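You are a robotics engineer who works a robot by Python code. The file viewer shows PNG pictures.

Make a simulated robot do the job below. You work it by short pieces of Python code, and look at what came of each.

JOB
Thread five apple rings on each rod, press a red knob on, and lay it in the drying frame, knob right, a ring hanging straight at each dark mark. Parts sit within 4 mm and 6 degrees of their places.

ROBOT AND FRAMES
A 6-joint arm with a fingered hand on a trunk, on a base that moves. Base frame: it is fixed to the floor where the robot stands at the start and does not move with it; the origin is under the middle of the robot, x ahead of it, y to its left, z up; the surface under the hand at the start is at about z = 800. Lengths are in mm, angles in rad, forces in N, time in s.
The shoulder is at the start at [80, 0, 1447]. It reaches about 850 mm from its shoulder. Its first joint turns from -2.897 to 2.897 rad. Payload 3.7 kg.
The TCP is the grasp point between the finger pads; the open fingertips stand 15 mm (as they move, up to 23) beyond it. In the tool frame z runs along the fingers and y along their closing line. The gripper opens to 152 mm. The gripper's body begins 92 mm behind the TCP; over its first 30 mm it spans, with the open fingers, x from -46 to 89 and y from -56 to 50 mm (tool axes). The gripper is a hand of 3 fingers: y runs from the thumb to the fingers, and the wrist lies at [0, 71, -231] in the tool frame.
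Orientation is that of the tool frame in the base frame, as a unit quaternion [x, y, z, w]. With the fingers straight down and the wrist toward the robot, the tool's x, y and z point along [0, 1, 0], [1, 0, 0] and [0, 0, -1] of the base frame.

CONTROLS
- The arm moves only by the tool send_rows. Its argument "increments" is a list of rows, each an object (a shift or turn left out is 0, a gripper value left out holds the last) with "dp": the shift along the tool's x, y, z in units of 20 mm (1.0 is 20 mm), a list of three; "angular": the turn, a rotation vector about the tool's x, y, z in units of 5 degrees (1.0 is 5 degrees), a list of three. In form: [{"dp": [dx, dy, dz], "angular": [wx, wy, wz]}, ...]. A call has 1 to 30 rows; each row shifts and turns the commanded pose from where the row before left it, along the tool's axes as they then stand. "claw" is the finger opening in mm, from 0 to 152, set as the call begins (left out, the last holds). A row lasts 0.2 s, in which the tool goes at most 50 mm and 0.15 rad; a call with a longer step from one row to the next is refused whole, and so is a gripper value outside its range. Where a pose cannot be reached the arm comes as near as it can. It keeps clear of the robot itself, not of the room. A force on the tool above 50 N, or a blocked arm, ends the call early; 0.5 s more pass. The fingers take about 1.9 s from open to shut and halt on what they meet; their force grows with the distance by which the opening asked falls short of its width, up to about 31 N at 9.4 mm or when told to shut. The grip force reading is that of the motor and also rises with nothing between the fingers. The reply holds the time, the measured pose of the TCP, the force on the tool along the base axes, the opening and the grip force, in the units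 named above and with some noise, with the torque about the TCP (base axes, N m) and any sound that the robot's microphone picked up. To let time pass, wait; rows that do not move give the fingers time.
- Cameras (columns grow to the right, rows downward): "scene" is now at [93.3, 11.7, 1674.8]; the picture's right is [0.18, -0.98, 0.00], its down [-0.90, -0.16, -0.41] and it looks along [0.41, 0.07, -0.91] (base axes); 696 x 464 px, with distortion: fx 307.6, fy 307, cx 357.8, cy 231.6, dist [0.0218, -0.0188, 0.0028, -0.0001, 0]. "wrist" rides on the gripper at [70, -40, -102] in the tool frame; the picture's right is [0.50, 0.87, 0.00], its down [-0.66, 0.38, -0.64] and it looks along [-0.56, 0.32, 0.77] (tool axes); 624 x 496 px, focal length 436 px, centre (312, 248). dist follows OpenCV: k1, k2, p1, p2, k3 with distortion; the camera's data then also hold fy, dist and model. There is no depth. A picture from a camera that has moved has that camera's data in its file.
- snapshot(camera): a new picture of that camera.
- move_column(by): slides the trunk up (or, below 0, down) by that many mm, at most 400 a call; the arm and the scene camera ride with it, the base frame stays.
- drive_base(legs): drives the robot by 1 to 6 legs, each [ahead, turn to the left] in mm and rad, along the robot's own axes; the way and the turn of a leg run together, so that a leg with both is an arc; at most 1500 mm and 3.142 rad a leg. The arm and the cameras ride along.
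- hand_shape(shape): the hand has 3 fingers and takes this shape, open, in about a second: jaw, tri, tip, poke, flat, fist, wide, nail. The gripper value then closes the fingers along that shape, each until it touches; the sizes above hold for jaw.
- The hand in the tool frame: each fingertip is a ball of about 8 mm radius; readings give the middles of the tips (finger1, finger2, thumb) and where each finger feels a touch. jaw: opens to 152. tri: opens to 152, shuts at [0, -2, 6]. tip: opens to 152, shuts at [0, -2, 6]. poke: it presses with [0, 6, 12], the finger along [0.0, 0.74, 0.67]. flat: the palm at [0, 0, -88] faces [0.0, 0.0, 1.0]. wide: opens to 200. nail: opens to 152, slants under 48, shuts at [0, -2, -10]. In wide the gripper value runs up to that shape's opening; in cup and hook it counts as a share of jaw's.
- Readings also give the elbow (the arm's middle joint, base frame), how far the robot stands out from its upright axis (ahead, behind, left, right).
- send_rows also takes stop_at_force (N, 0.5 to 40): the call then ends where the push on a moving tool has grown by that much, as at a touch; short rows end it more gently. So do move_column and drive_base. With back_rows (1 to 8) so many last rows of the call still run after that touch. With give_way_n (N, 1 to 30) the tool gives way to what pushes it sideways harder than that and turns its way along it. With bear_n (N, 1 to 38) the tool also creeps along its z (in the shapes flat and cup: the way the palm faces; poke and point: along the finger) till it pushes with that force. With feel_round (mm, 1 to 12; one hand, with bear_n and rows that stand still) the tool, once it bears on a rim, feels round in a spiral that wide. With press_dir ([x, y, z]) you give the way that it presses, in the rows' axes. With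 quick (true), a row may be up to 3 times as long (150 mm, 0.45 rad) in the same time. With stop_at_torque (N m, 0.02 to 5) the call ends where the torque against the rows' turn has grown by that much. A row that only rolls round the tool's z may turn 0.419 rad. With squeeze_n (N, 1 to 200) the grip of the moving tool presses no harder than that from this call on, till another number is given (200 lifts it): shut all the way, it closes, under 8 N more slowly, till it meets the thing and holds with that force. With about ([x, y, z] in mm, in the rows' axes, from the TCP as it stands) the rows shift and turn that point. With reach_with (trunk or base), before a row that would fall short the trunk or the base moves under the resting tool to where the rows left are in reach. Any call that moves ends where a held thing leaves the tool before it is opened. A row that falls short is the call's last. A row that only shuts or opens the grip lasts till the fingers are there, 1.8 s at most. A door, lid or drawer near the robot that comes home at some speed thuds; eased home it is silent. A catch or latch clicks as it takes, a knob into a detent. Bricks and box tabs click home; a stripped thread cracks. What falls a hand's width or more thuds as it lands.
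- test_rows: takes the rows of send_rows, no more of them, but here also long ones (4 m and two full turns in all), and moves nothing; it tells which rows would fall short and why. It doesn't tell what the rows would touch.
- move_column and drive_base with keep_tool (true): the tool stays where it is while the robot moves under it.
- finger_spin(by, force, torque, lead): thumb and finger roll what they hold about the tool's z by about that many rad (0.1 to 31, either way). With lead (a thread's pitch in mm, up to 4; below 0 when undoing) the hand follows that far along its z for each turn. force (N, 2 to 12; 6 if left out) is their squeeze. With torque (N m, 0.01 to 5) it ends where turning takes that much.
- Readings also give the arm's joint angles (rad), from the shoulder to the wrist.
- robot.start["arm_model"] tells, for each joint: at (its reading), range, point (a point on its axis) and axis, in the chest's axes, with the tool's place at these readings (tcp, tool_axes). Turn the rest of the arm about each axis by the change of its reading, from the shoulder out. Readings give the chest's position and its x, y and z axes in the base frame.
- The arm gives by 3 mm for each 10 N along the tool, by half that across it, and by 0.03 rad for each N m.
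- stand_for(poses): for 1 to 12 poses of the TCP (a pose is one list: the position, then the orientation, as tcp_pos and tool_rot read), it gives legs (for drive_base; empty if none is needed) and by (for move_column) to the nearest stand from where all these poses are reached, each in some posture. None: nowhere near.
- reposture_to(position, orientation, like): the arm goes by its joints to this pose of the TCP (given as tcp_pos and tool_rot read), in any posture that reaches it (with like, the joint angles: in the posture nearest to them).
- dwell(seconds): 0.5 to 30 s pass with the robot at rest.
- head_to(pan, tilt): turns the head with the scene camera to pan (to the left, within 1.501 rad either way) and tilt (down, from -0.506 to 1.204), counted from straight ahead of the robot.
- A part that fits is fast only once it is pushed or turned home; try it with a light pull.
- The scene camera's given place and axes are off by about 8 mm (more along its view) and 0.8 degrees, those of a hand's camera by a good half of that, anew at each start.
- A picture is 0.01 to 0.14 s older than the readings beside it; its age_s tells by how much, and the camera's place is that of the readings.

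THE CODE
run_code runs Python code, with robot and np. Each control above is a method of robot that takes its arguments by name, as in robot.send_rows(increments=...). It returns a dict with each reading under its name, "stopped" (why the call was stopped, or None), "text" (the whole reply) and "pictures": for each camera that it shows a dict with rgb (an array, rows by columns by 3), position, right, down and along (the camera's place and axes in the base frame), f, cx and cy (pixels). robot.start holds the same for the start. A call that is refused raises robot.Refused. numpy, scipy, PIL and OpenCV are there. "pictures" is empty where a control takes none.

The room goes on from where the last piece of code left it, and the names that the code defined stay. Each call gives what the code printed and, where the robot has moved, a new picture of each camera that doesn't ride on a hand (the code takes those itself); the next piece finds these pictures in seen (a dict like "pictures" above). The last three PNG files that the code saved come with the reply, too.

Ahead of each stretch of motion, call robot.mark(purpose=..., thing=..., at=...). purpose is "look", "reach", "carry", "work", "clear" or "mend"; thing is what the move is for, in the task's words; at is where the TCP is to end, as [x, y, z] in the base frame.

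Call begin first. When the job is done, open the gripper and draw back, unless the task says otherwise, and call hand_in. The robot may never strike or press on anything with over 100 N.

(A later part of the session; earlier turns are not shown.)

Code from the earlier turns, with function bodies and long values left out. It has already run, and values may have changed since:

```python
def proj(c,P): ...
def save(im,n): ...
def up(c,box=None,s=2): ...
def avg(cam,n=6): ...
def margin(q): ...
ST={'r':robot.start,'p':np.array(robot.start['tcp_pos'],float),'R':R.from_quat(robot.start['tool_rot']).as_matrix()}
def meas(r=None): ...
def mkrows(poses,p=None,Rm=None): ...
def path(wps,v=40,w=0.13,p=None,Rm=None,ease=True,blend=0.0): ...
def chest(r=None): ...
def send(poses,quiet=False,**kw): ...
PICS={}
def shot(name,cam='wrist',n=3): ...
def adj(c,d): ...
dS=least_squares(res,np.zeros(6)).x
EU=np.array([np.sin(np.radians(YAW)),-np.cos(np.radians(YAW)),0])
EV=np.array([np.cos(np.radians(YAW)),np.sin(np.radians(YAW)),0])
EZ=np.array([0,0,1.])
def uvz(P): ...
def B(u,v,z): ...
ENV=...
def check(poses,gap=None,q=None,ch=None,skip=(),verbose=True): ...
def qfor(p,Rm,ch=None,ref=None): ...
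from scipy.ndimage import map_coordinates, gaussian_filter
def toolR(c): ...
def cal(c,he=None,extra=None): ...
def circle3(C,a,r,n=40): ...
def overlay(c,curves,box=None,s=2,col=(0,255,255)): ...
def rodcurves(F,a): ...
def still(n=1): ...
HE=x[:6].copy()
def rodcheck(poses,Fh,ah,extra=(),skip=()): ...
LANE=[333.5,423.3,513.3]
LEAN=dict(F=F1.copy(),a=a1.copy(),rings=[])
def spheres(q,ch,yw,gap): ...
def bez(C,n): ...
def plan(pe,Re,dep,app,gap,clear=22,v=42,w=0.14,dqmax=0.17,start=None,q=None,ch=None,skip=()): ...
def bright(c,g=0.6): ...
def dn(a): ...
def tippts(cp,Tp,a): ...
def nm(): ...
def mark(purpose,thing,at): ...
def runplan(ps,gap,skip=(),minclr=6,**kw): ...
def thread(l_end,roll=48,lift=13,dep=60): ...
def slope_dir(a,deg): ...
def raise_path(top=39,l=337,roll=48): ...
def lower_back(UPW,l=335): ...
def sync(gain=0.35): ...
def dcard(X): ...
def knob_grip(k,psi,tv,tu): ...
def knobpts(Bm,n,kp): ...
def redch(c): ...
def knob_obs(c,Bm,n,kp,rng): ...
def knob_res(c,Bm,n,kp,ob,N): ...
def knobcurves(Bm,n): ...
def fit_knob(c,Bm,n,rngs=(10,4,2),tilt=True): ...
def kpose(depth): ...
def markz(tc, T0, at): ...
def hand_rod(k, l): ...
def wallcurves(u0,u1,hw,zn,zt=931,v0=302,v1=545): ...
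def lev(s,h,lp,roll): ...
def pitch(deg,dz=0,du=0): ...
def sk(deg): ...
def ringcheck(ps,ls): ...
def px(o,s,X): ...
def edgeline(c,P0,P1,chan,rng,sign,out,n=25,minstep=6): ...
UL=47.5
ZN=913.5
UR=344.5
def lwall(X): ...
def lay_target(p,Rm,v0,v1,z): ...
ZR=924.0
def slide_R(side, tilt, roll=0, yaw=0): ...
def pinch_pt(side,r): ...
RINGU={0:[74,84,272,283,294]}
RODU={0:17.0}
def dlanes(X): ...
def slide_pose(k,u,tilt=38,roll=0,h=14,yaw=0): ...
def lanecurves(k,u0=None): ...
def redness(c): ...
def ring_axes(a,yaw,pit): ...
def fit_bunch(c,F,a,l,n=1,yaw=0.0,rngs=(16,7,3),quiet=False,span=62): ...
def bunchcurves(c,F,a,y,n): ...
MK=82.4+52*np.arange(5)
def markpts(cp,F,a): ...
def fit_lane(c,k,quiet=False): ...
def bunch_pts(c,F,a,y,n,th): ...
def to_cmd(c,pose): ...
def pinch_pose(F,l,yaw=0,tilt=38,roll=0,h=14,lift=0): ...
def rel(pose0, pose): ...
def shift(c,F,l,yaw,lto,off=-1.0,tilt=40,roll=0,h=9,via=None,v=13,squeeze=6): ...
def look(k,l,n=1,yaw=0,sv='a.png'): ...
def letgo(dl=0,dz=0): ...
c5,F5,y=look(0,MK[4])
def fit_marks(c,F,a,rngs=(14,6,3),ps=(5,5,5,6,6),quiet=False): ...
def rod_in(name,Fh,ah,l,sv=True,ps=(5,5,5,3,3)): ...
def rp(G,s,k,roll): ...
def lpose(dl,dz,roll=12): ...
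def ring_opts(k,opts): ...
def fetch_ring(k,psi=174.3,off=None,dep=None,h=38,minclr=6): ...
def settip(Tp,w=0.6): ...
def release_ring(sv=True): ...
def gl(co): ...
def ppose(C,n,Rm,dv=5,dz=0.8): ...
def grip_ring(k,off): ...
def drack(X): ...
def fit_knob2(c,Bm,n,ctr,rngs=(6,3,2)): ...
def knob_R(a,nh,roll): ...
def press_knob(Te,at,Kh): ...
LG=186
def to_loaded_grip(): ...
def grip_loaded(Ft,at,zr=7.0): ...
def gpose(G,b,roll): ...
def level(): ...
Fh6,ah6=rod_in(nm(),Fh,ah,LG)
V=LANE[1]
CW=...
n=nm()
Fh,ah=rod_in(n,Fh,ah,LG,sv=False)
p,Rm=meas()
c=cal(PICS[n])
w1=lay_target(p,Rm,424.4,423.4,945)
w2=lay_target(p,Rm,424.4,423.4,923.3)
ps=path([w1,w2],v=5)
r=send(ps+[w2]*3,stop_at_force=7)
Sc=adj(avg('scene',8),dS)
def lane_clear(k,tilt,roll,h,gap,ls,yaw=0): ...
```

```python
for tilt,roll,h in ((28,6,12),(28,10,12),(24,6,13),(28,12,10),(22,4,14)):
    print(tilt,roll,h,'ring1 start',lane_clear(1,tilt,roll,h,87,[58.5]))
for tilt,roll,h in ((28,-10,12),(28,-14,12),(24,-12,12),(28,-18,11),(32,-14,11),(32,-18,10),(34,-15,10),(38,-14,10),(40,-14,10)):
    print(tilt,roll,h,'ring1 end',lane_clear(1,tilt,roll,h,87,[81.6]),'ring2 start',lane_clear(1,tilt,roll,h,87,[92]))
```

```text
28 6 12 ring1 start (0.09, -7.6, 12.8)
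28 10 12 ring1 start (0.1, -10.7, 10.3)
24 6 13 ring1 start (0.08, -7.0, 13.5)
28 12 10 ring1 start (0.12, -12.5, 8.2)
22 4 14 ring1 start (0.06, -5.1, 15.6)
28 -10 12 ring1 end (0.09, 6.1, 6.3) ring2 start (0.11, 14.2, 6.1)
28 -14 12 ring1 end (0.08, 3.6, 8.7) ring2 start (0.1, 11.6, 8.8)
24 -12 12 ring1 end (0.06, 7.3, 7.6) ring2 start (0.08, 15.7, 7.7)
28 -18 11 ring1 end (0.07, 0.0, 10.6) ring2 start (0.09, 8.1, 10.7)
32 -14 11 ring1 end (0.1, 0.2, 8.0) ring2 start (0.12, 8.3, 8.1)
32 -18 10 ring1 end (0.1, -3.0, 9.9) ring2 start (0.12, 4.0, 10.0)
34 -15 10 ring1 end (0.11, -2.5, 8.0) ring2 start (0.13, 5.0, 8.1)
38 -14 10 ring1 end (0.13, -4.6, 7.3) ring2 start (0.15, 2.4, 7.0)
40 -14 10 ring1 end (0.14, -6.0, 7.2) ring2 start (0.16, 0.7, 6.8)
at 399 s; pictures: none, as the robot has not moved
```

```python
for tilt in (16,22,28):
    for h in (14,17,20):
        gap=2*((np.sqrt(41**2-h*h)+5)/0.866-8)
        print(tilt,h,round(gap),[(roll,lane_clear(1,tilt,roll,h,gap,[59.3])) for roll in (-4,0,4)],'end',lane_clear(1,tilt,-6,h,gap,[82.4]))
```

```text
16 14 85 [(-4, (-0.0, -2.5, 16.6)), (0, (0.02, -0.2, 15.7)), (4, (0.04, -2.5, 14.9))] end (0.03, 15.9, 6.1)
16 17 82 [(-4, (-0.01, -0.3, 18.0)), (0, (0.01, 1.1, 16.7)), (4, (0.03, -0.3, 15.8))] end (0.03, 16.9, 8.7)
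16 20 78 [(-4, (-0.01, 1.0, 19.7)), (0, (0.01, 3.1, 18.2)), (4, (0.03, 1.0, 16.9))] end (0.02, 18.3, 11.6)
22 14 85 [(-4, (0.03, -4.0, 16.5)), (0, (0.05, -1.2, 15.5)), (4, (0.06, -4.0, 14.8))] end (0.07, 13.6, 5.8)
22 17 82 [(-4, (0.03, -1.7, 17.8)), (0, (0.04, 0.3, 16.6)), (4, (0.06, -1.7, 15.6))] end (0.07, 14.8, 8.3)
22 20 78 [(-4, (0.02, 0.3, 19.6)), (0, (0.04, 2.3, 18.0)), (4, (0.05, 0.3, 16.8))] end (0.06, 16.1, 11.3)
28 14 85 [(-4, (0.06, -5.5, 16.3)), (0, (0.07, -2.6, 15.4)), (4, (0.08, -5.5, 14.7))] end (0.1, 10.4, 5.5)
28 17 82 [(-4, (0.05, -3.1, 17.6)), (0, (0.06, -0.4, 16.4)), (4, (0.08, -3.1, 15.5))] end (0.1, 12.3, 8.0)
28 20 78 [(-4, (0.05, -0.4, 19.4)), (0, (0.06, 1.5, 17.9)), (4, (0.07, -0.4, 16.6))] end (0.09, 14.0, 11.0)
at 399 s; pictures: none, as the robot has not moved
```

```python
def shift(c,F,l,yaw,lto,off=-1.0,tilt=40,roll=-18,h=9,tilt2=None,roll2=None,lift=3,gap=88,claw=63,via=None,v=13,squeeze=6):
    tilt2=tilt if tilt2 is None else tilt2; roll2=roll if roll2 is None else roll2
    def cm(pose):
        pe=c['position']-toolR(c)@(np.array([70,-40,-102.])+HE[:3]); return c['cmd'][0]+(pose[0]-pe),pose[1]@toolR(c).T@c['cmd'][1]
    PP=lambda l,yw,lf=0,f=0:cm(pinch_pose(F,l+off,yw,tilt+(tilt2-tilt)*f,roll+(roll2-roll)*f,h,lf))
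    g=PP(l,yaw); mark('reach','apple ring',g[0])
    ps=path((via or [])+[g],v=24,w=0.1); check(ps,gap=gap)
    r=send(ps,claw=gap,quiet=True); assert not r['stopped']
    r=send(still(4),claw=claw,squeeze_n=squeeze); assert r['touch'][0] and r['touch'][1] and not r['touch'][2]
    s=np.sign(lto-l); d=abs(lto-l)
    W=[PP(l+s*min(4,d/3),yaw,lift*0.8,0.1),PP(l+s*min(12,d/2),yaw*0.8,lift,0.4),PP(lto-s*min(5,d/4),0,lift,0.95),PP(lto,0,min(lift,1.5),1)]
    mark('work','apple ring',W[-1][0])
    return send(path(W,v=v,w=0.08)+[W[-1]])
def letgo(dl=0,dz=0,gap=88):
    if abs(dl)>1.5: send([(ST['p']+EU*dl+EZ*dz,ST['R'])]*2,quiet=True)
    mark('clear','apple ring',ST['p']); return send(still(1),claw=gap,quiet=True)
def to_bunch(k,l,yaw):
    gS,Rs=pinch_pose(B(RODU[k],LANE[k],ZR),l,yaw,40,-18,9)
    mark('clear','rod with rings',ST['p']+EZ*45)
    send(still(2),claw=38,quiet=True); sync(0.6)
    up_=path([(ST['p']+EZ*36,None)],v=18,ease=False)
    send(up_,quiet=True)
    mark('reach','apple ring',gS)
    ps=plan(gS,Rs,EZ*30,(EZ*0.95+EV*0.3)*70,88,clear=13,v=30,w=0.12); sq=check(ps,gap=88)
    c,yw=chest(); cl=[round(min((f(X)-rr).min() for f in ENV.values())) for X,rr in [spheres(s[:7],c,yw,88)[1:] for s in sq]]; print(cl); assert min(cl)>=0
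    send(ps,claw=88); sync(0.6)
to_bunch(1,260,8)
c1,F1,y1=look(1,260,3,8)
```

```text
n 9 ikerr 0.03 margin 0.19 dq 0.13 qend [ 0.34  0.26  0.    1.68 -1.29 -1.33 -2.32] {'lwall': (44, 'fore', 8), 'rwall': (32, 'f2', 8), 'lanes': (2, 'f0', 8)}
[21, 16, 14, 17, 19, 21, 16, 5, 2]
t 403.0 p [ 402.5 -332.3  946. ] dcmd [-1.51 -1.46 -0.42] rot err deg [ 0.06  0.19 -0.1 ] F [-0.3, -0.3, 0.1] gap 87.7 gf 0.1 stop None
   {"joints allow a turn about the tool's z of": [1.047, -0.524]}
lane fit n [0, 0, 10, 18, 11] y [ 1.15 -2.19  0.62] med 0.26
bunch n 7 11 l 268.6 yaw 5.8 pitch 9.6 [-0.08  4.83 10.29] med 0.7
at 403 s; pictures: scene, a.png
```

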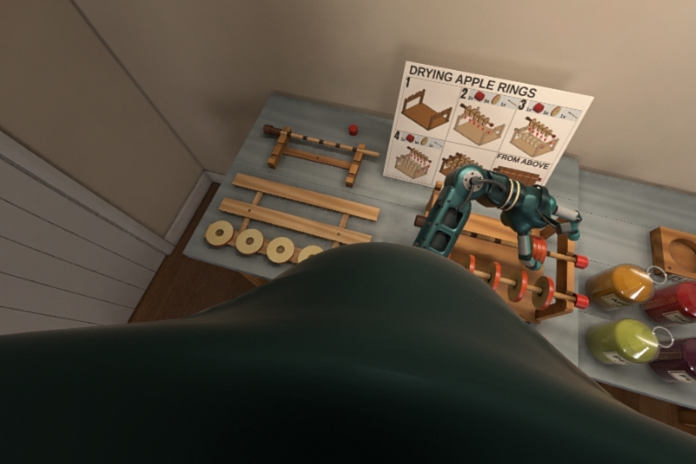

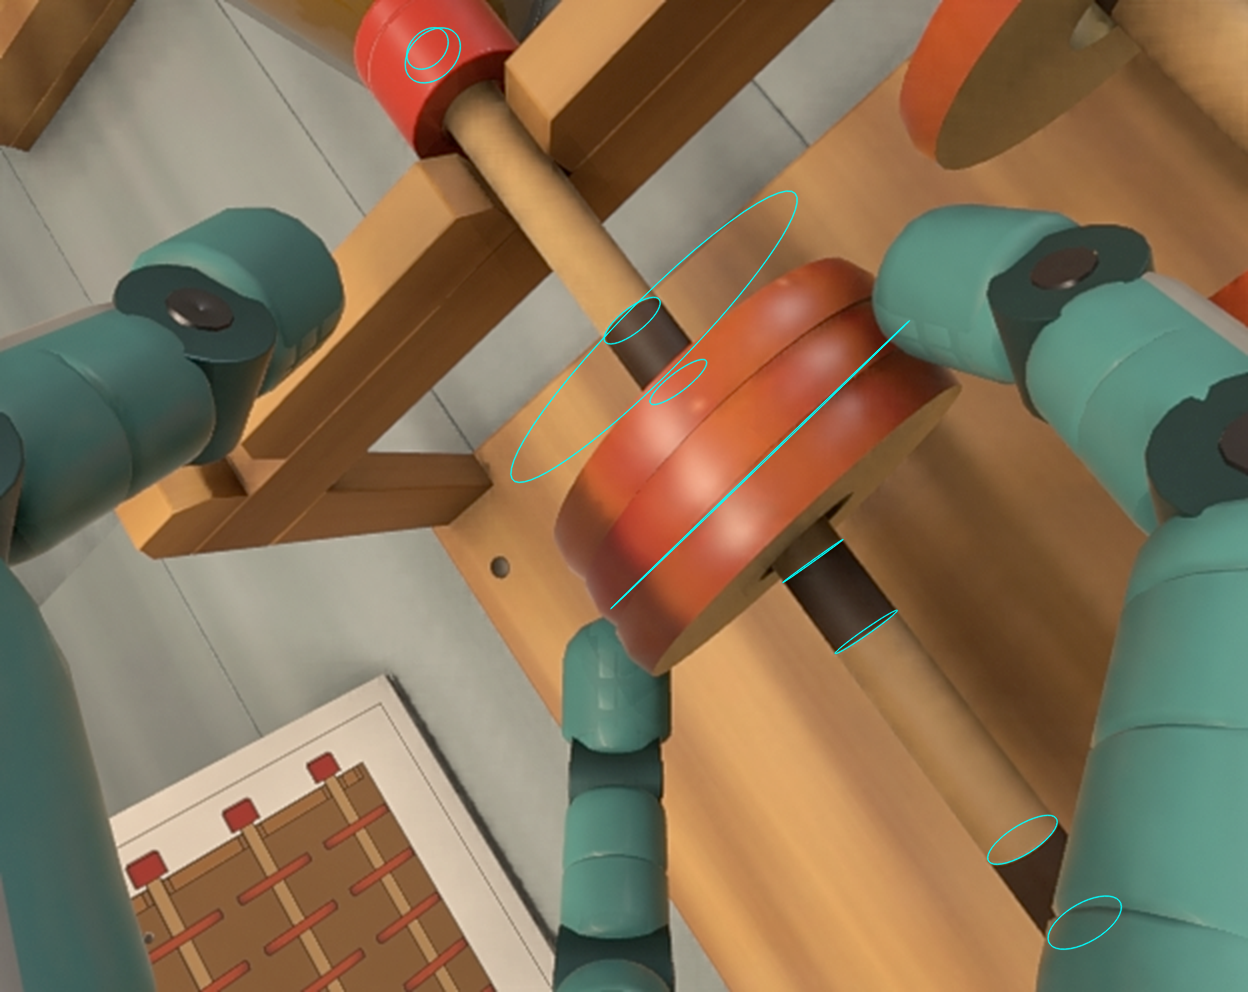

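```python
def bunch_score(c,F,y,n):
    nn,f2,f3,e2,e3=ring_axes(EU,0,0); d=c['position']-(F+EU*y[0]); tt=np.arctan2(d@e3,d@e2)+np.radians(np.linspace(-62,62,31))
    A,Bq,T,nn,C=bunch_pts(c,F,EU,y,n,tt); rn=redness(c); val=lambda P:map_coordinates(rn,proj(c,P)[:,::-1].T,order=1,mode='nearest')
    return np.clip(val(A+nn)-val(A-nn),0,40).mean()+np.clip(val(Bq-nn)-val(Bq+nn),0,40).mean()
def find_bunch(c,F,l,n,yaw=0,dl=(-8,-4,0,4,8)):
    ys=[fit_bunch(c,F,EU,l+d,n,np.radians(yaw),quiet=True) for d in dl]; sc=[bunch_score(c,F,y,n) for y in ys]; y=ys[int(np.argmax(sc))]
    print('bunch l %.1f yaw %.1f pitch %.1f'%(y[0],*np.degrees(y[1:3])),y[3:],'score',np.round(sc)); return y
def look(k,l,n=1,yaw=0,sv='a.png',dl=(-8,-4,0,4,8)):
    c=shot(nm(),n=2); c=cal(c); c['cmd']=(ST['p'].copy(),ST['R'].copy()); F=fit_lane(c,k); y=find_bunch(c,F,l,n,yaw,dl)
    if sv: save(overlay(bright(c,0.8),rodcurves(F,EU)+bunchcurves(c,F,EU,y,n)),sv)
    return c,F,y
y1=find_bunch(c1,F1,256,3,8)
save(overlay(bright(c1,0.8),rodcurves(F1,EU)+bunchcurves(c1,F1,EU,y1,3)+bunchcurves(c1,F1,EU,y1,1),(230,60,560,440),3),'a.png')
Kq,nq=fit_knob(c1,F1+EU*350,EU,tilt=False); print('knob face l',(Kq-F1)@EU)
Kq,nq=fit_knob(c5,F5+EU*350,EU,tilt=False); print('front knob face l',(Kq-F5)@EU)
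```

```text
bunch l 254.2 yaw 7.7 pitch 0.2 [0.26 4.98 9.76] score [11. 74. 74. 22. 38.]
knob fit n 31 y [-1.43  1.65  0.92 -0.   -0.  ] sd [0.38 0.41 0.55 0.02 0.02] med 0.36
knob face l 350.9227596320727
knob fit n 47 y [ 0.19  0.9  -0.72  0.   -0.  ] sd [0.34 0.21 0.26 0.02 0.02] med 0.75
front knob face l 349.2763324150884
at 403 s; pictures: a.png
```

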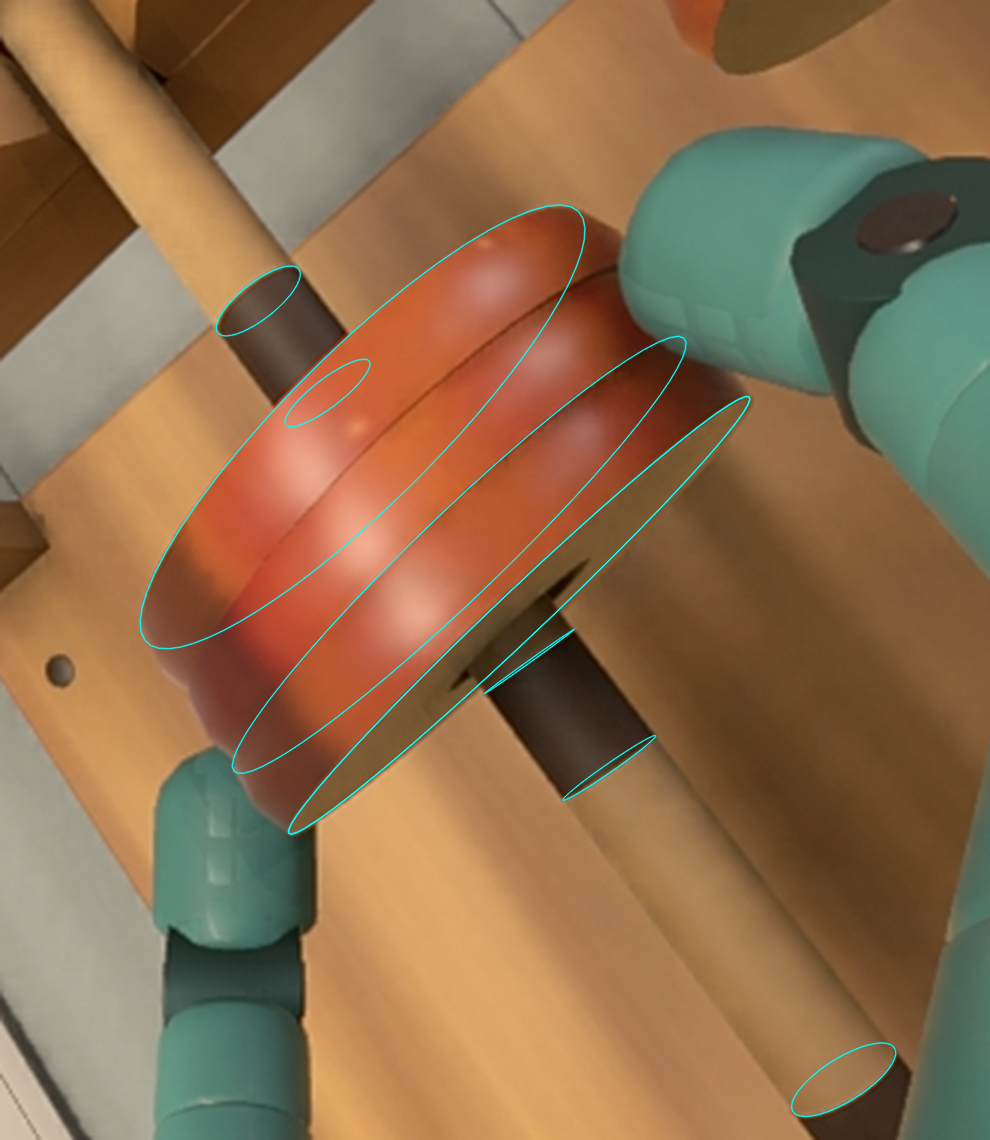

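```python
RINGU[1]=[76,85,271,280,289]
shift(c1,F1,y1[0],np.degrees(y1[1]),MK[2]-0.8)
c2,F2,y2=look(1,MK[2],1,0,dl=(-3,0,3)); y4=find_bunch(c2,F2,y1[0]+9,2,8,(-3,0,3))
```

```text
n 1 ikerr 0.0 margin 0.65 dq 0 qend [ 0.32  0.25  0.    1.69 -1.3  -1.35 -2.32] {'lwall': (44, 'fore', 0), 'rwall': (34, 'f2', 0), 'lanes': (-1, 'f1', 0)}
t 409.3 p [ 401.7 -323.9  947.3] dcmd [0.34 0.8  0.78] rot err deg [ 0.15 -0.13  0.18] F [0.0, 0.0, 0.5] gap 73.7 gf 6.5 stop None
   {'mean force': [-0.09, 0.08, -0.26], 'touch': [[33.6, 23.9, 6.7], [-35.3, 24.4, 7.7], None], "joints allow a turn about the tool's z of": [1.047, -0.524]}
t 411.4 p [ 407.1 -256.6  948.6] dcmd [0.79 0.96 0.58] rot err deg [-0.07  0.07 -0.05] F [0.0, 0.2, 0.1] gap 73.7 gf 6.0 stop None
   {'touch': [[34.1, 24.1, 6.9], [-34.6, 24.3, 7.8], None], "joints allow a turn about the tool's z of": [0.698, -0.698]}
lane fit n [0, 18, 5, 18, 0] y [-0.35 -1.43  0.57] med 0.25
bunch l 187.3 yaw -0.4 pitch 1.8 [-0.44  4.72 10.  ] score [60. 62. 60.]
bunch l 262.3 yaw 7.4 pitch -0.5 [-0.19  4.91 10.73] score [53. 53. 53.]
at 412 s; pictures: scene, a.png
```

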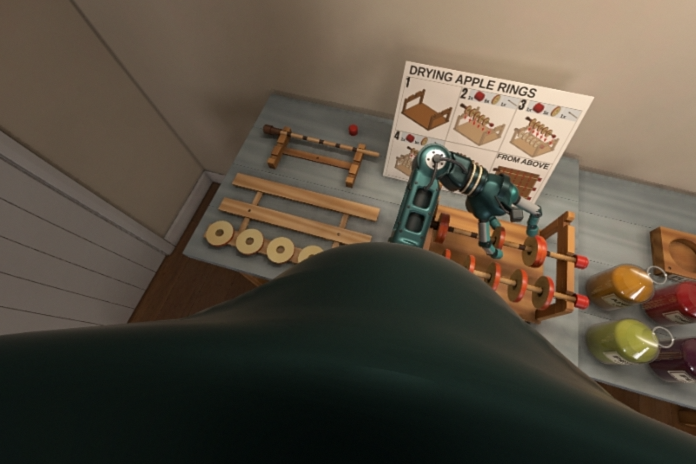

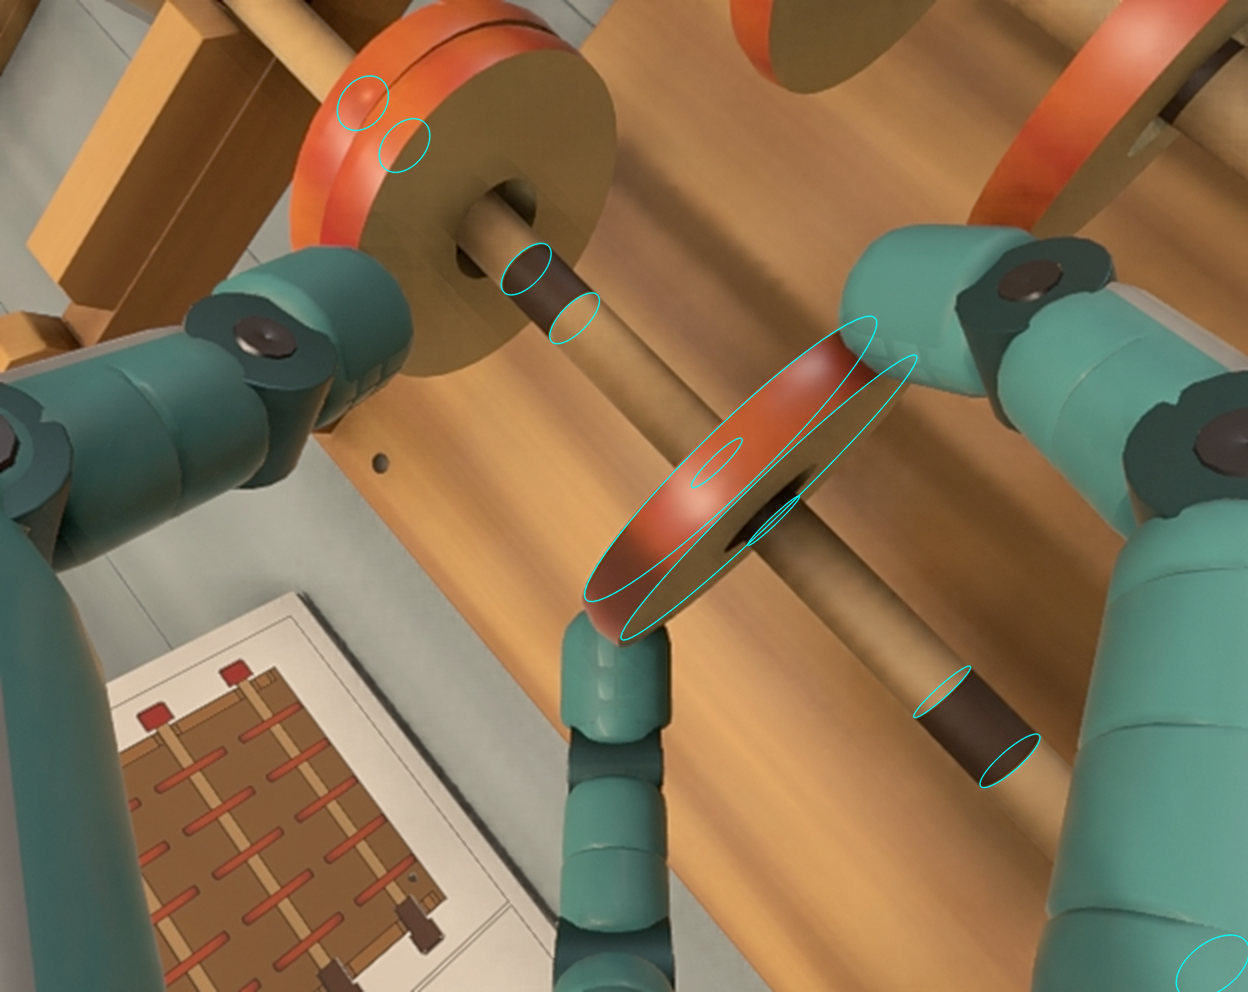

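```python
LANE[1]=423.6
RINGU[1]=[76,85,204,280,289]
letgo()
shift(c2,F2,y4[0]+0.4,np.degrees(y4[1]),MK[3]-0.5)
c3,F3,y3=look(1,MK[3],1,0,sv='b.png',dl=(-3,0,3)); y5=find_bunch(c3,F3,272,1,7,(-3,0,3))
assert abs(y3[0]-MK[3])<3
RINGU[1]=[76,85,204,255,289]
letgo(MK[3]-y3[0])
shift(c3,F3,y5[0],np.degrees(y5[1]),MK[4]-0.5,off=-0.5)
c4,F4,y=look(1,MK[4],1,0,dl=(-3,0,3))
RINGU[1]=[76,85,204,255,307]
```

```text
n 5 ikerr 0.0 margin 0.41 dq 0.07 qend [ 0.34  0.26  0.    1.67 -1.3  -1.34 -2.32] {'lwall': (43, 'fore', 3), 'rwall': (31, 'f2', 4), 'lanes': (-1, 'f1', 0)}
t 420.8 p [ 400.3 -331.8  945.3] dcmd [-0.21  1.22 -0.46] rot err deg [0.04 0.05 0.07] F [-0.7, -0.3, -0.9] gap 72.9 gf 6.2 stop None
   {'mean force': [0.08, 0.05, -0.25], 'touch': [[35.3, 24.7, 7.4], [-33.8, 24.4, 7.0], None], "joints allow a turn about the tool's z of": [1.047, -0.524]}
t 422.4 p [ 401.6 -308.6  947.1] dcmd [ 0.42  0.78 -0.16] rot err deg [ 0.03 -0.07 -0.05] F [0.4, 0.3, -0.3] gap 72.9 gf 5.9 stop None
   {'touch': [[34.9, 25.4, 7.3], [-33.9, 24.2, 7.1], None], "joints allow a turn about the tool's z of": [0.873, -0.698]}
lane fit n [0, 0, 5, 5, 6] y [ 0.58 -0.99  0.74] med 0.15
bunch l 240.1 yaw -0.9 pitch 1.5 [-1.56  4.76 10.  ] score [63. 65. 64.]
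bunch l 272.5 yaw 7.0 pitch 0.0 [ 0.11  4.86 10.  ] score [76. 75. 75.]
n 3 ikerr 0.0 margin 0.54 dq 0.1 qend [ 0.37  0.27  0.    1.66 -1.29 -1.32 -2.32] {'lwall': (43, 'fore', 1), 'rwall': (31, 'f2', 2), 'lanes': (-1, 'f1', 2)}
t 433.6 p [ 400.4 -343.7  947.7] dcmd [1.24 0.52 0.57] rot err deg [ 0.25  0.08 -0.  ] F [0.1, 0.6, 0.5] gap 71.5 gf 6.4 stop None
   {'mean force': [-0.01, 0.11, 0.16], 'touch': [[33.9, 24.4, 7.2], [-33.4, 24.2, 8.0], None], "joints allow a turn about the tool's z of": [1.047, -0.524]}
t 434.9 p [ 395.6 -361.9  948.4] dcmd [-0.11  0.69 -0.23] rot err deg [0.22 0.02 0.37] F [0.1, 0.5, -0.1] gap 71.5 gf 6.0 stop None
   {'touch': [[34.9, 23.9, 6.4], [-34.3, 23.6, 6.5], None], "joints allow a turn about the tool's z of": [1.047, -0.524]}
lane fit n [0, 0, 0, 5, 5] y [ 0.74 -1.23  0.65] med 0.21
bunch l 291.5 yaw -0.9 pitch 0.7 [-2.82  4.86 10.  ] score [60. 59. 59.]
at 436 s; pictures: scene, b.png, a.png
```

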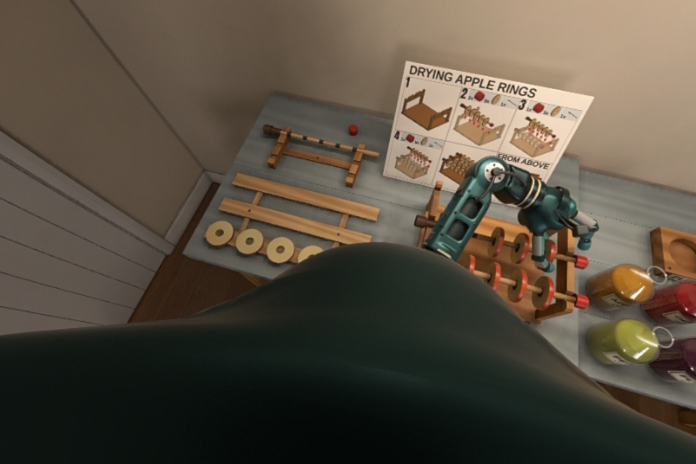

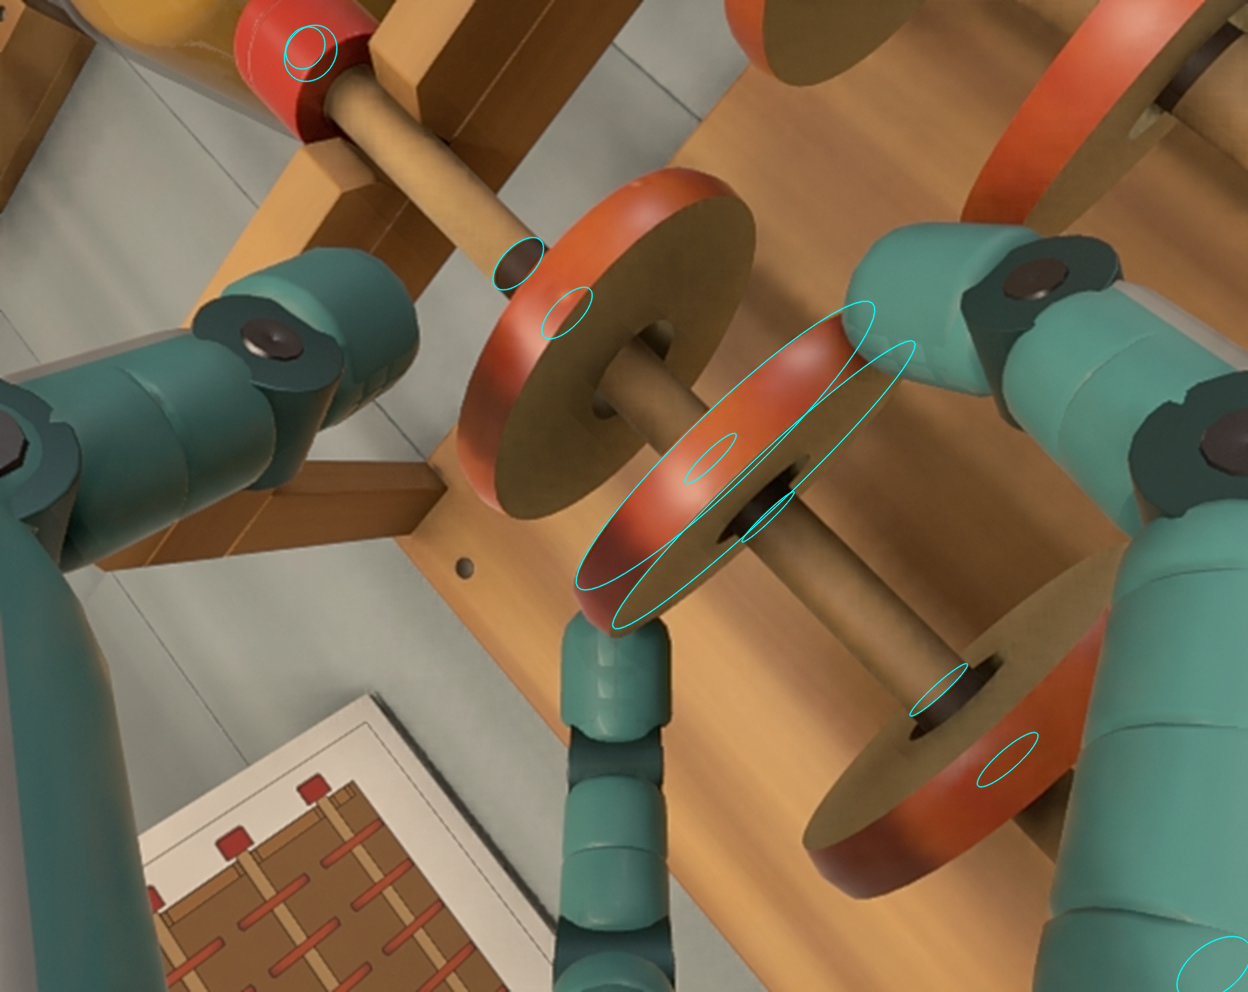

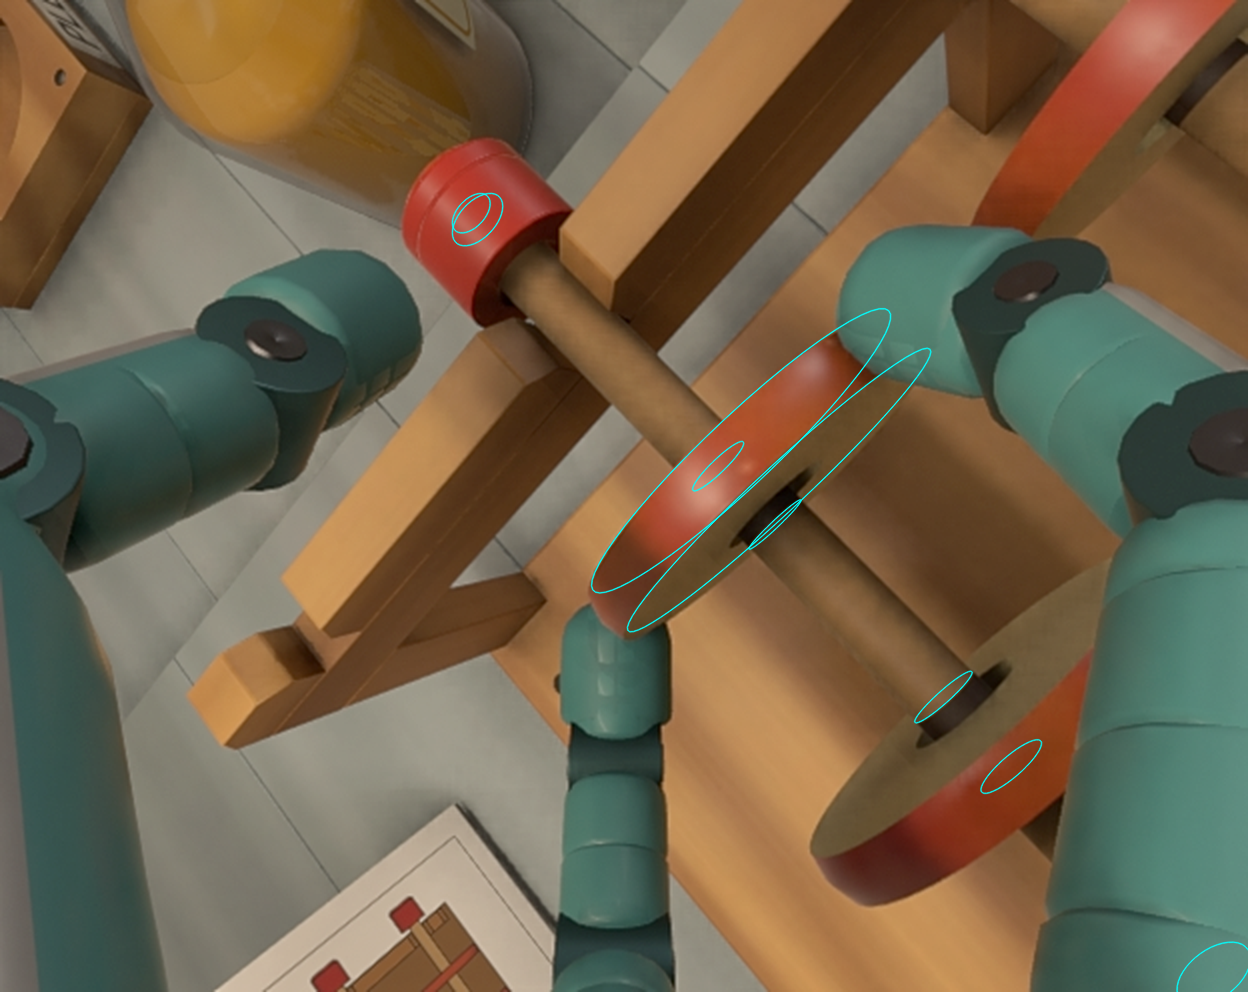

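```python
def to_left(k):
    Fl=B(RODU[k],LANE[k],ZR)
    g=pinch_pose(Fl,60.0,0,24,0,17,lift=1.0); mark('reach','apple ring',g[0])
    m0=pinch_pose(Fl,283,0,40,-18,9,lift=16); m1=pinch_pose(Fl,240,0,38,-16,10,lift=36); m2=pinch_pose(Fl,85,0,26,-3,16,lift=30); m3=pinch_pose(Fl,62,0,24,0,17,lift=12)
    ps=path([m0,m1,m2,m3,g],v=34,w=0.1,blend=0.5); sq=check(ps,gap=84)
    c,yw=chest(); print([round(min((f(X)-rr).min() for f in ENV.values())) for X,rr in [spheres(s[:7],c,yw,84)[1:] for s in sq]])
    t=robot.test_rows(increments=mkrows(ps))['text']; assert 'every row' in t,t
    return ps
ps=to_left(1)
```

```text
n 9 ikerr 0.01 margin 0.05 dq 0.09 qend [-0.07  0.24  0.    1.96 -1.28 -1.96 -2.1 ] {'lwall': (1, 'f0', 8), 'rwall': (39, 'f1', 0), 'lanes': (1, 'f1', 0)}
[1, 10, 15, 13, 27, 24, 22, 9, 1]
at 437 s; pictures: scene
```

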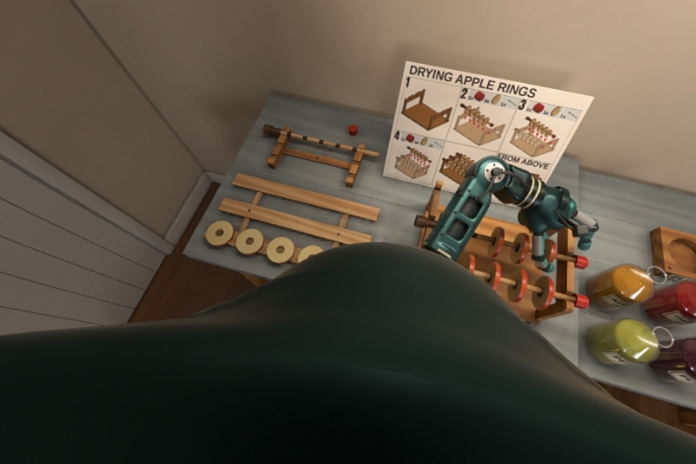

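```python
mark('clear','apple ring',ST['p']); send(still(1),claw=85,quiet=True)
ps=to_left(1); r=send(ps); sync(0.6)
c6,F6,y6=look(1,59.3,2,0,dl=(-3,0,3))
```

```text
n 9 ikerr 0.01 margin 0.05 dq 0.09 qend [-0.07  0.24  0.    1.96 -1.28 -1.96 -2.1 ] {'lwall': (1, 'f0', 8), 'rwall': (39, 'f1', 0), 'lanes': (1, 'f1', 0)}
[1, 10, 15, 13, 27, 24, 22, 9, 1]
t 440.1 p [ 411.4 -134.7  951.3] dcmd [-0.78  0.82 -0.37] rot err deg [ 0.32 -0.15  0.11] F [-0.6, -1.0, 2.3] gap 84.7 gf 0.1 stop None
   {'touch': [[48.0, 34.9, 0.2], [-47.7, 34.7, 0.9], None], "joints allow a turn about the tool's z of": [0.0, -1.047]}
lane fit n [18, 18, 6, 0, 0] y [ 0.7  -0.87  0.37] med 0.17
bunch l 58.8 yaw -0.0 pitch -0.1 [0.69 4.81 9.6 ] score [69. 69. 69.]
at 440 s; pictures: scene, a.png
```

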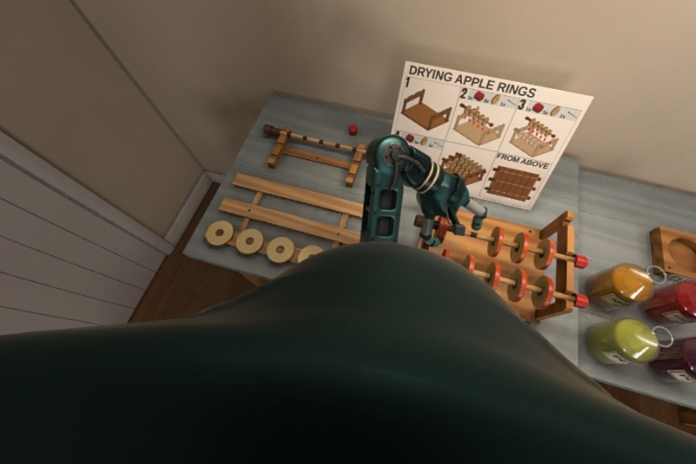

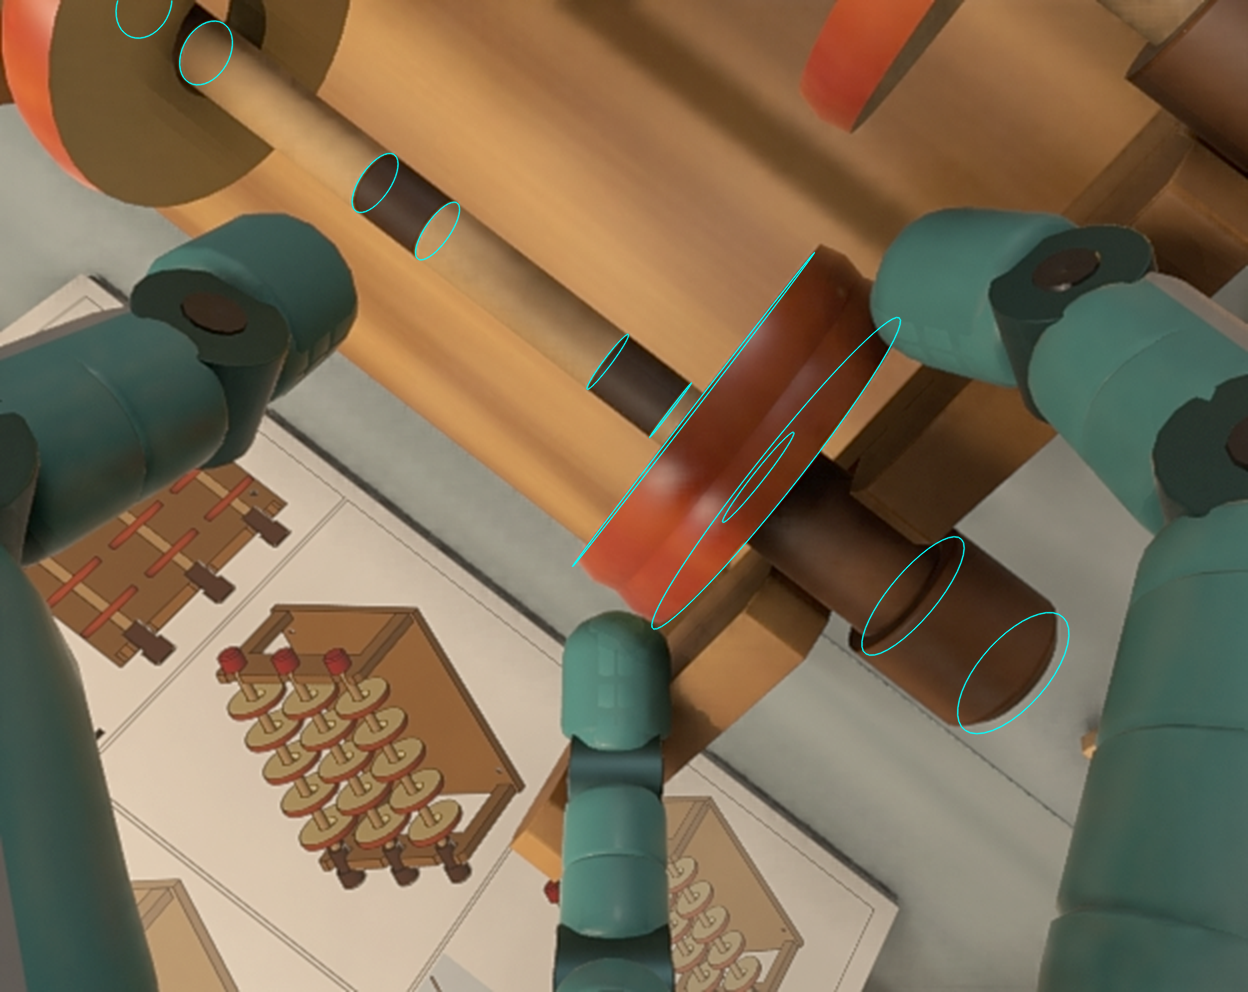

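```python
def pinch_here(c,F,tilt,roll,h):
    pe=c['position']-toolR(c)@(np.array([70,-40,-102.])+HE[:3]); r=np.sqrt(41**2-h*h)/0.866
    return uvz(pe+toolR(c)@pinch_pt(1,r)-F)+[0,0,4.85]
ph=pinch_here(c6,F6,24,0,17); print('pinch at l, v, h',ph)
assert abs(ph[0]-y6[0])<2.6
def drag_first(c,F,l,lto,ph):
    def cm(pose):
        pe=c['position']-toolR(c)@(np.array([70,-40,-102.])+HE[:3]); return c['cmd'][0]+(pose[0]-pe),pose[1]@toolR(c).T@c['cmd'][1]
    off=ph[0]-l
    PP=lambda l_,roll,lf:cm(pinch_pose(F,l_+off,0,24,roll,17,lf+ph[2]-17))
    mark('reach','apple ring',ST['p'])
    r=send(still(5),claw=55,squeeze_n=5); assert r['touch'][0] and r['touch'][1] and not r['touch'][2]
    W=[PP(l+5,-1,0.8),PP(lto-5,-7,0.8),PP(lto,-8,0.6)]; mark('work','apple ring',W[-1][0])
    return send(path(W,v=9,w=0.06)+[W[-1]])
drag_first(c6,F6,y6[0],MK[0]-0.3,ph)
c7,F7,y7=look(1,MK[0],2,0,dl=(-3,0,3))
```

```text
pinch at l, v, h [58.36  1.45 17.75]
t 446.0 p [ 412.2 -134.7  949.7] dcmd [ 0.49  0.33 -1.75] rot err deg [0.28 0.03 0.03] F [0.2, 0.1, 1.2] gap 69.3 gf 5.3 stop None
   {'mean force': [0.04, 0.19, 0.85], 'touch': [[33.7, 23.7, 9.1], [-32.8, 23.1, 8.3], None], "joints allow a turn about the tool's z of": [0.0, -1.047]}
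t 447.3 p [ 413.2 -157.9  950.8] dcmd [ 0.77  0.48 -1.06] rot err deg [ 0.29  0.12 -0.31] F [1.0, 0.5, 2.3] gap 67.8 gf 5.2 stop None
   {'touch': [[30.8, 22.0, 8.3], [-30.9, 22.8, 8.7], None], "joints allow a turn about the tool's z of": [0.0, -0.873]}
lane fit n [0, 18, 7, 0, 0] y [ 1.26 -0.37 -0.75] med 0.13
bunch l 81.7 yaw 0.6 pitch -0.0 [-0.87  4.95  9.31] score [65. 65. 65.]
at 448 s; pictures: scene, a.png
```

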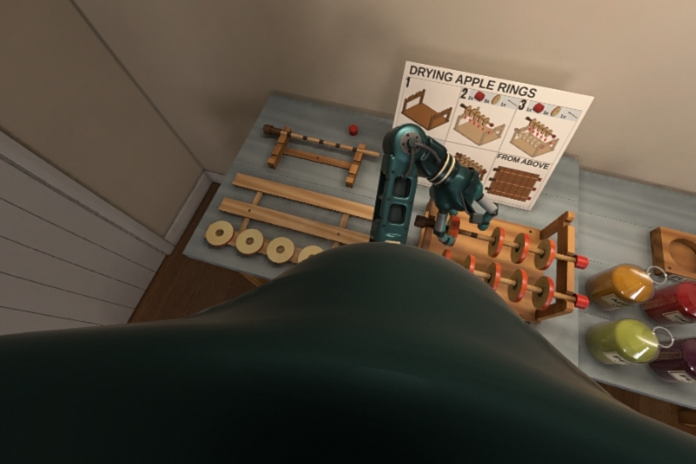

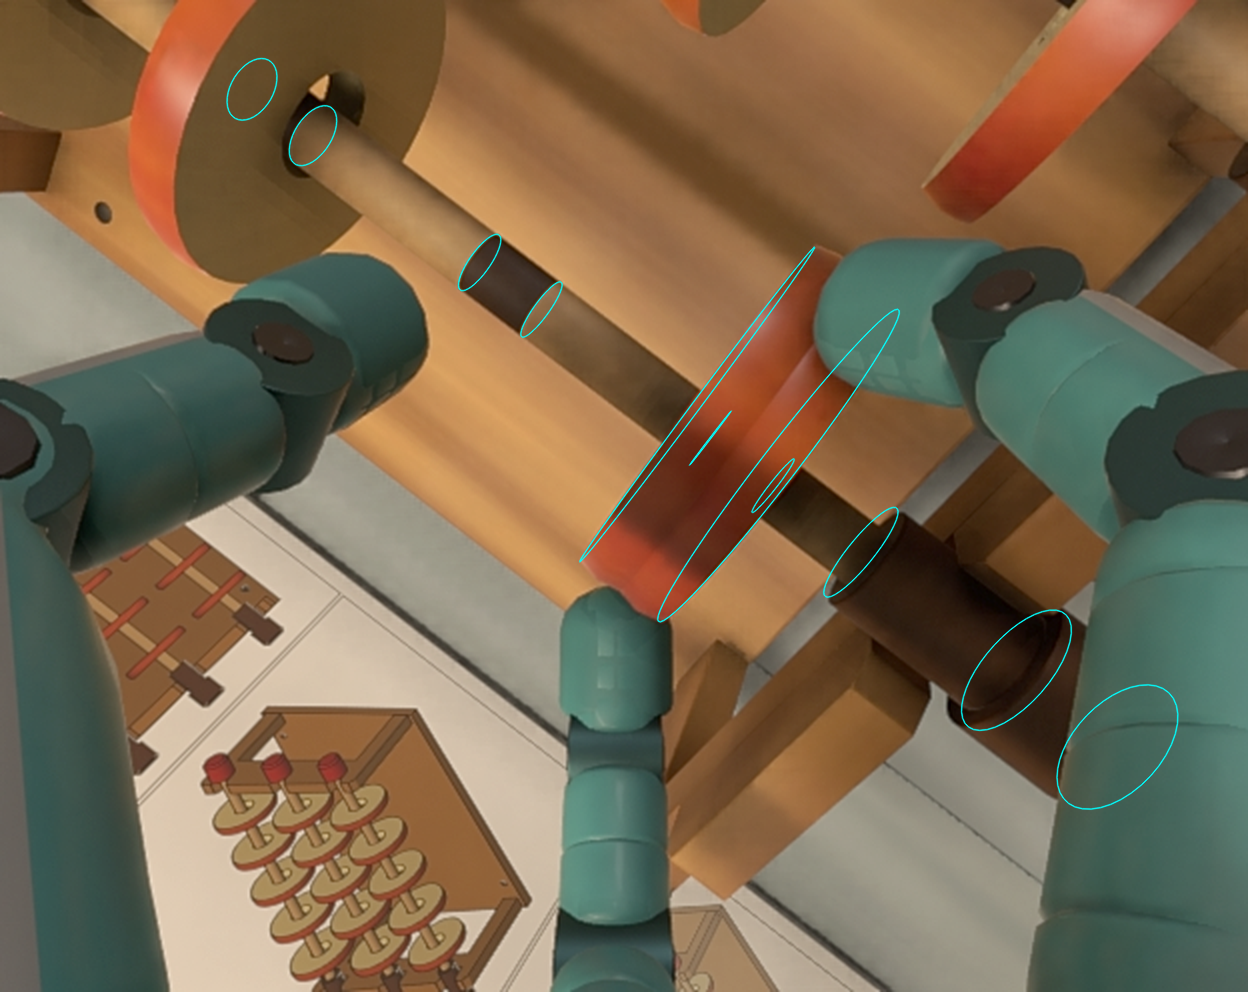

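```python
RODU[1]=17.5; RINGU[1]=[99.2,108,204,255,307]
letgo(gap=86)
shift(c7,F7,y7[0]+8.7,np.degrees(y7[1]),MK[1],off=1.0,tilt=32,roll=-14,h=10.5,tilt2=39,roll2=-18,gap=86)
c8_,F8,y8=look(1,MK[1],1,0,dl=(-3,0,3)); find_bunch(c8_,F8,MK[0],1,0,(-2,0,2)); find_bunch(c8_,F8,MK[2],1,0,(-2,0,2))
RINGU[1]=list(17.5+MK)
```

```text
n 3 ikerr 0.0 margin 0.09 dq 0.07 qend [-0.03  0.31  0.    1.7  -1.37 -1.87 -2.23] {'lwall': (7, 'f1', 2), 'lanes': (-1, 'f1', 2)}
t 456.6 p [ 413.9 -168.8  946.3] dcmd [ 0.54 -0.9   0.84] rot err deg [-0.09 -0.1  -0.13] F [-0.6, 0.0, -0.9] gap 70.3 gf 5.9 stop None
   {'mean force': [-0.04, 0.0, -0.19], 'touch': [[33.4, 23.6, 6.2], [-33.8, 24.2, 7.3], None], "joints allow a turn about the tool's z of": [0.175, -0.873]}
t 458.2 p [ 413.1 -211.4  948.6] dcmd [ 1.63 -1.65  0.44] rot err deg [-0.15  0.04 -0.25] F [-0.5, 1.3, 0.2] gap 70.3 gf 5.7 stop None
   {'touch': [[33.7, 23.7, 6.5], [-33.7, 24.6, 7.1], None], "joints allow a turn about the tool's z of": [0.349, -0.698]}
lane fit n [5, 5, 6, 7, 2] y [ 1.13 -0.32  0.98] med 0.27
bunch l 136.7 yaw 1.7 pitch 7.3 [-8.86  4.85 10.  ] score [50. 50. 50.]
bunch l 83.5 yaw 0.6 pitch 4.1 [-0.01  5.01 10.  ] score [41. 41. 41.]
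bunch l 185.6 yaw -0.2 pitch 0.5 [-1.19  4.9  10.  ] score [72. 72. 72.]
at 459 s; pictures: scene, a.png
```

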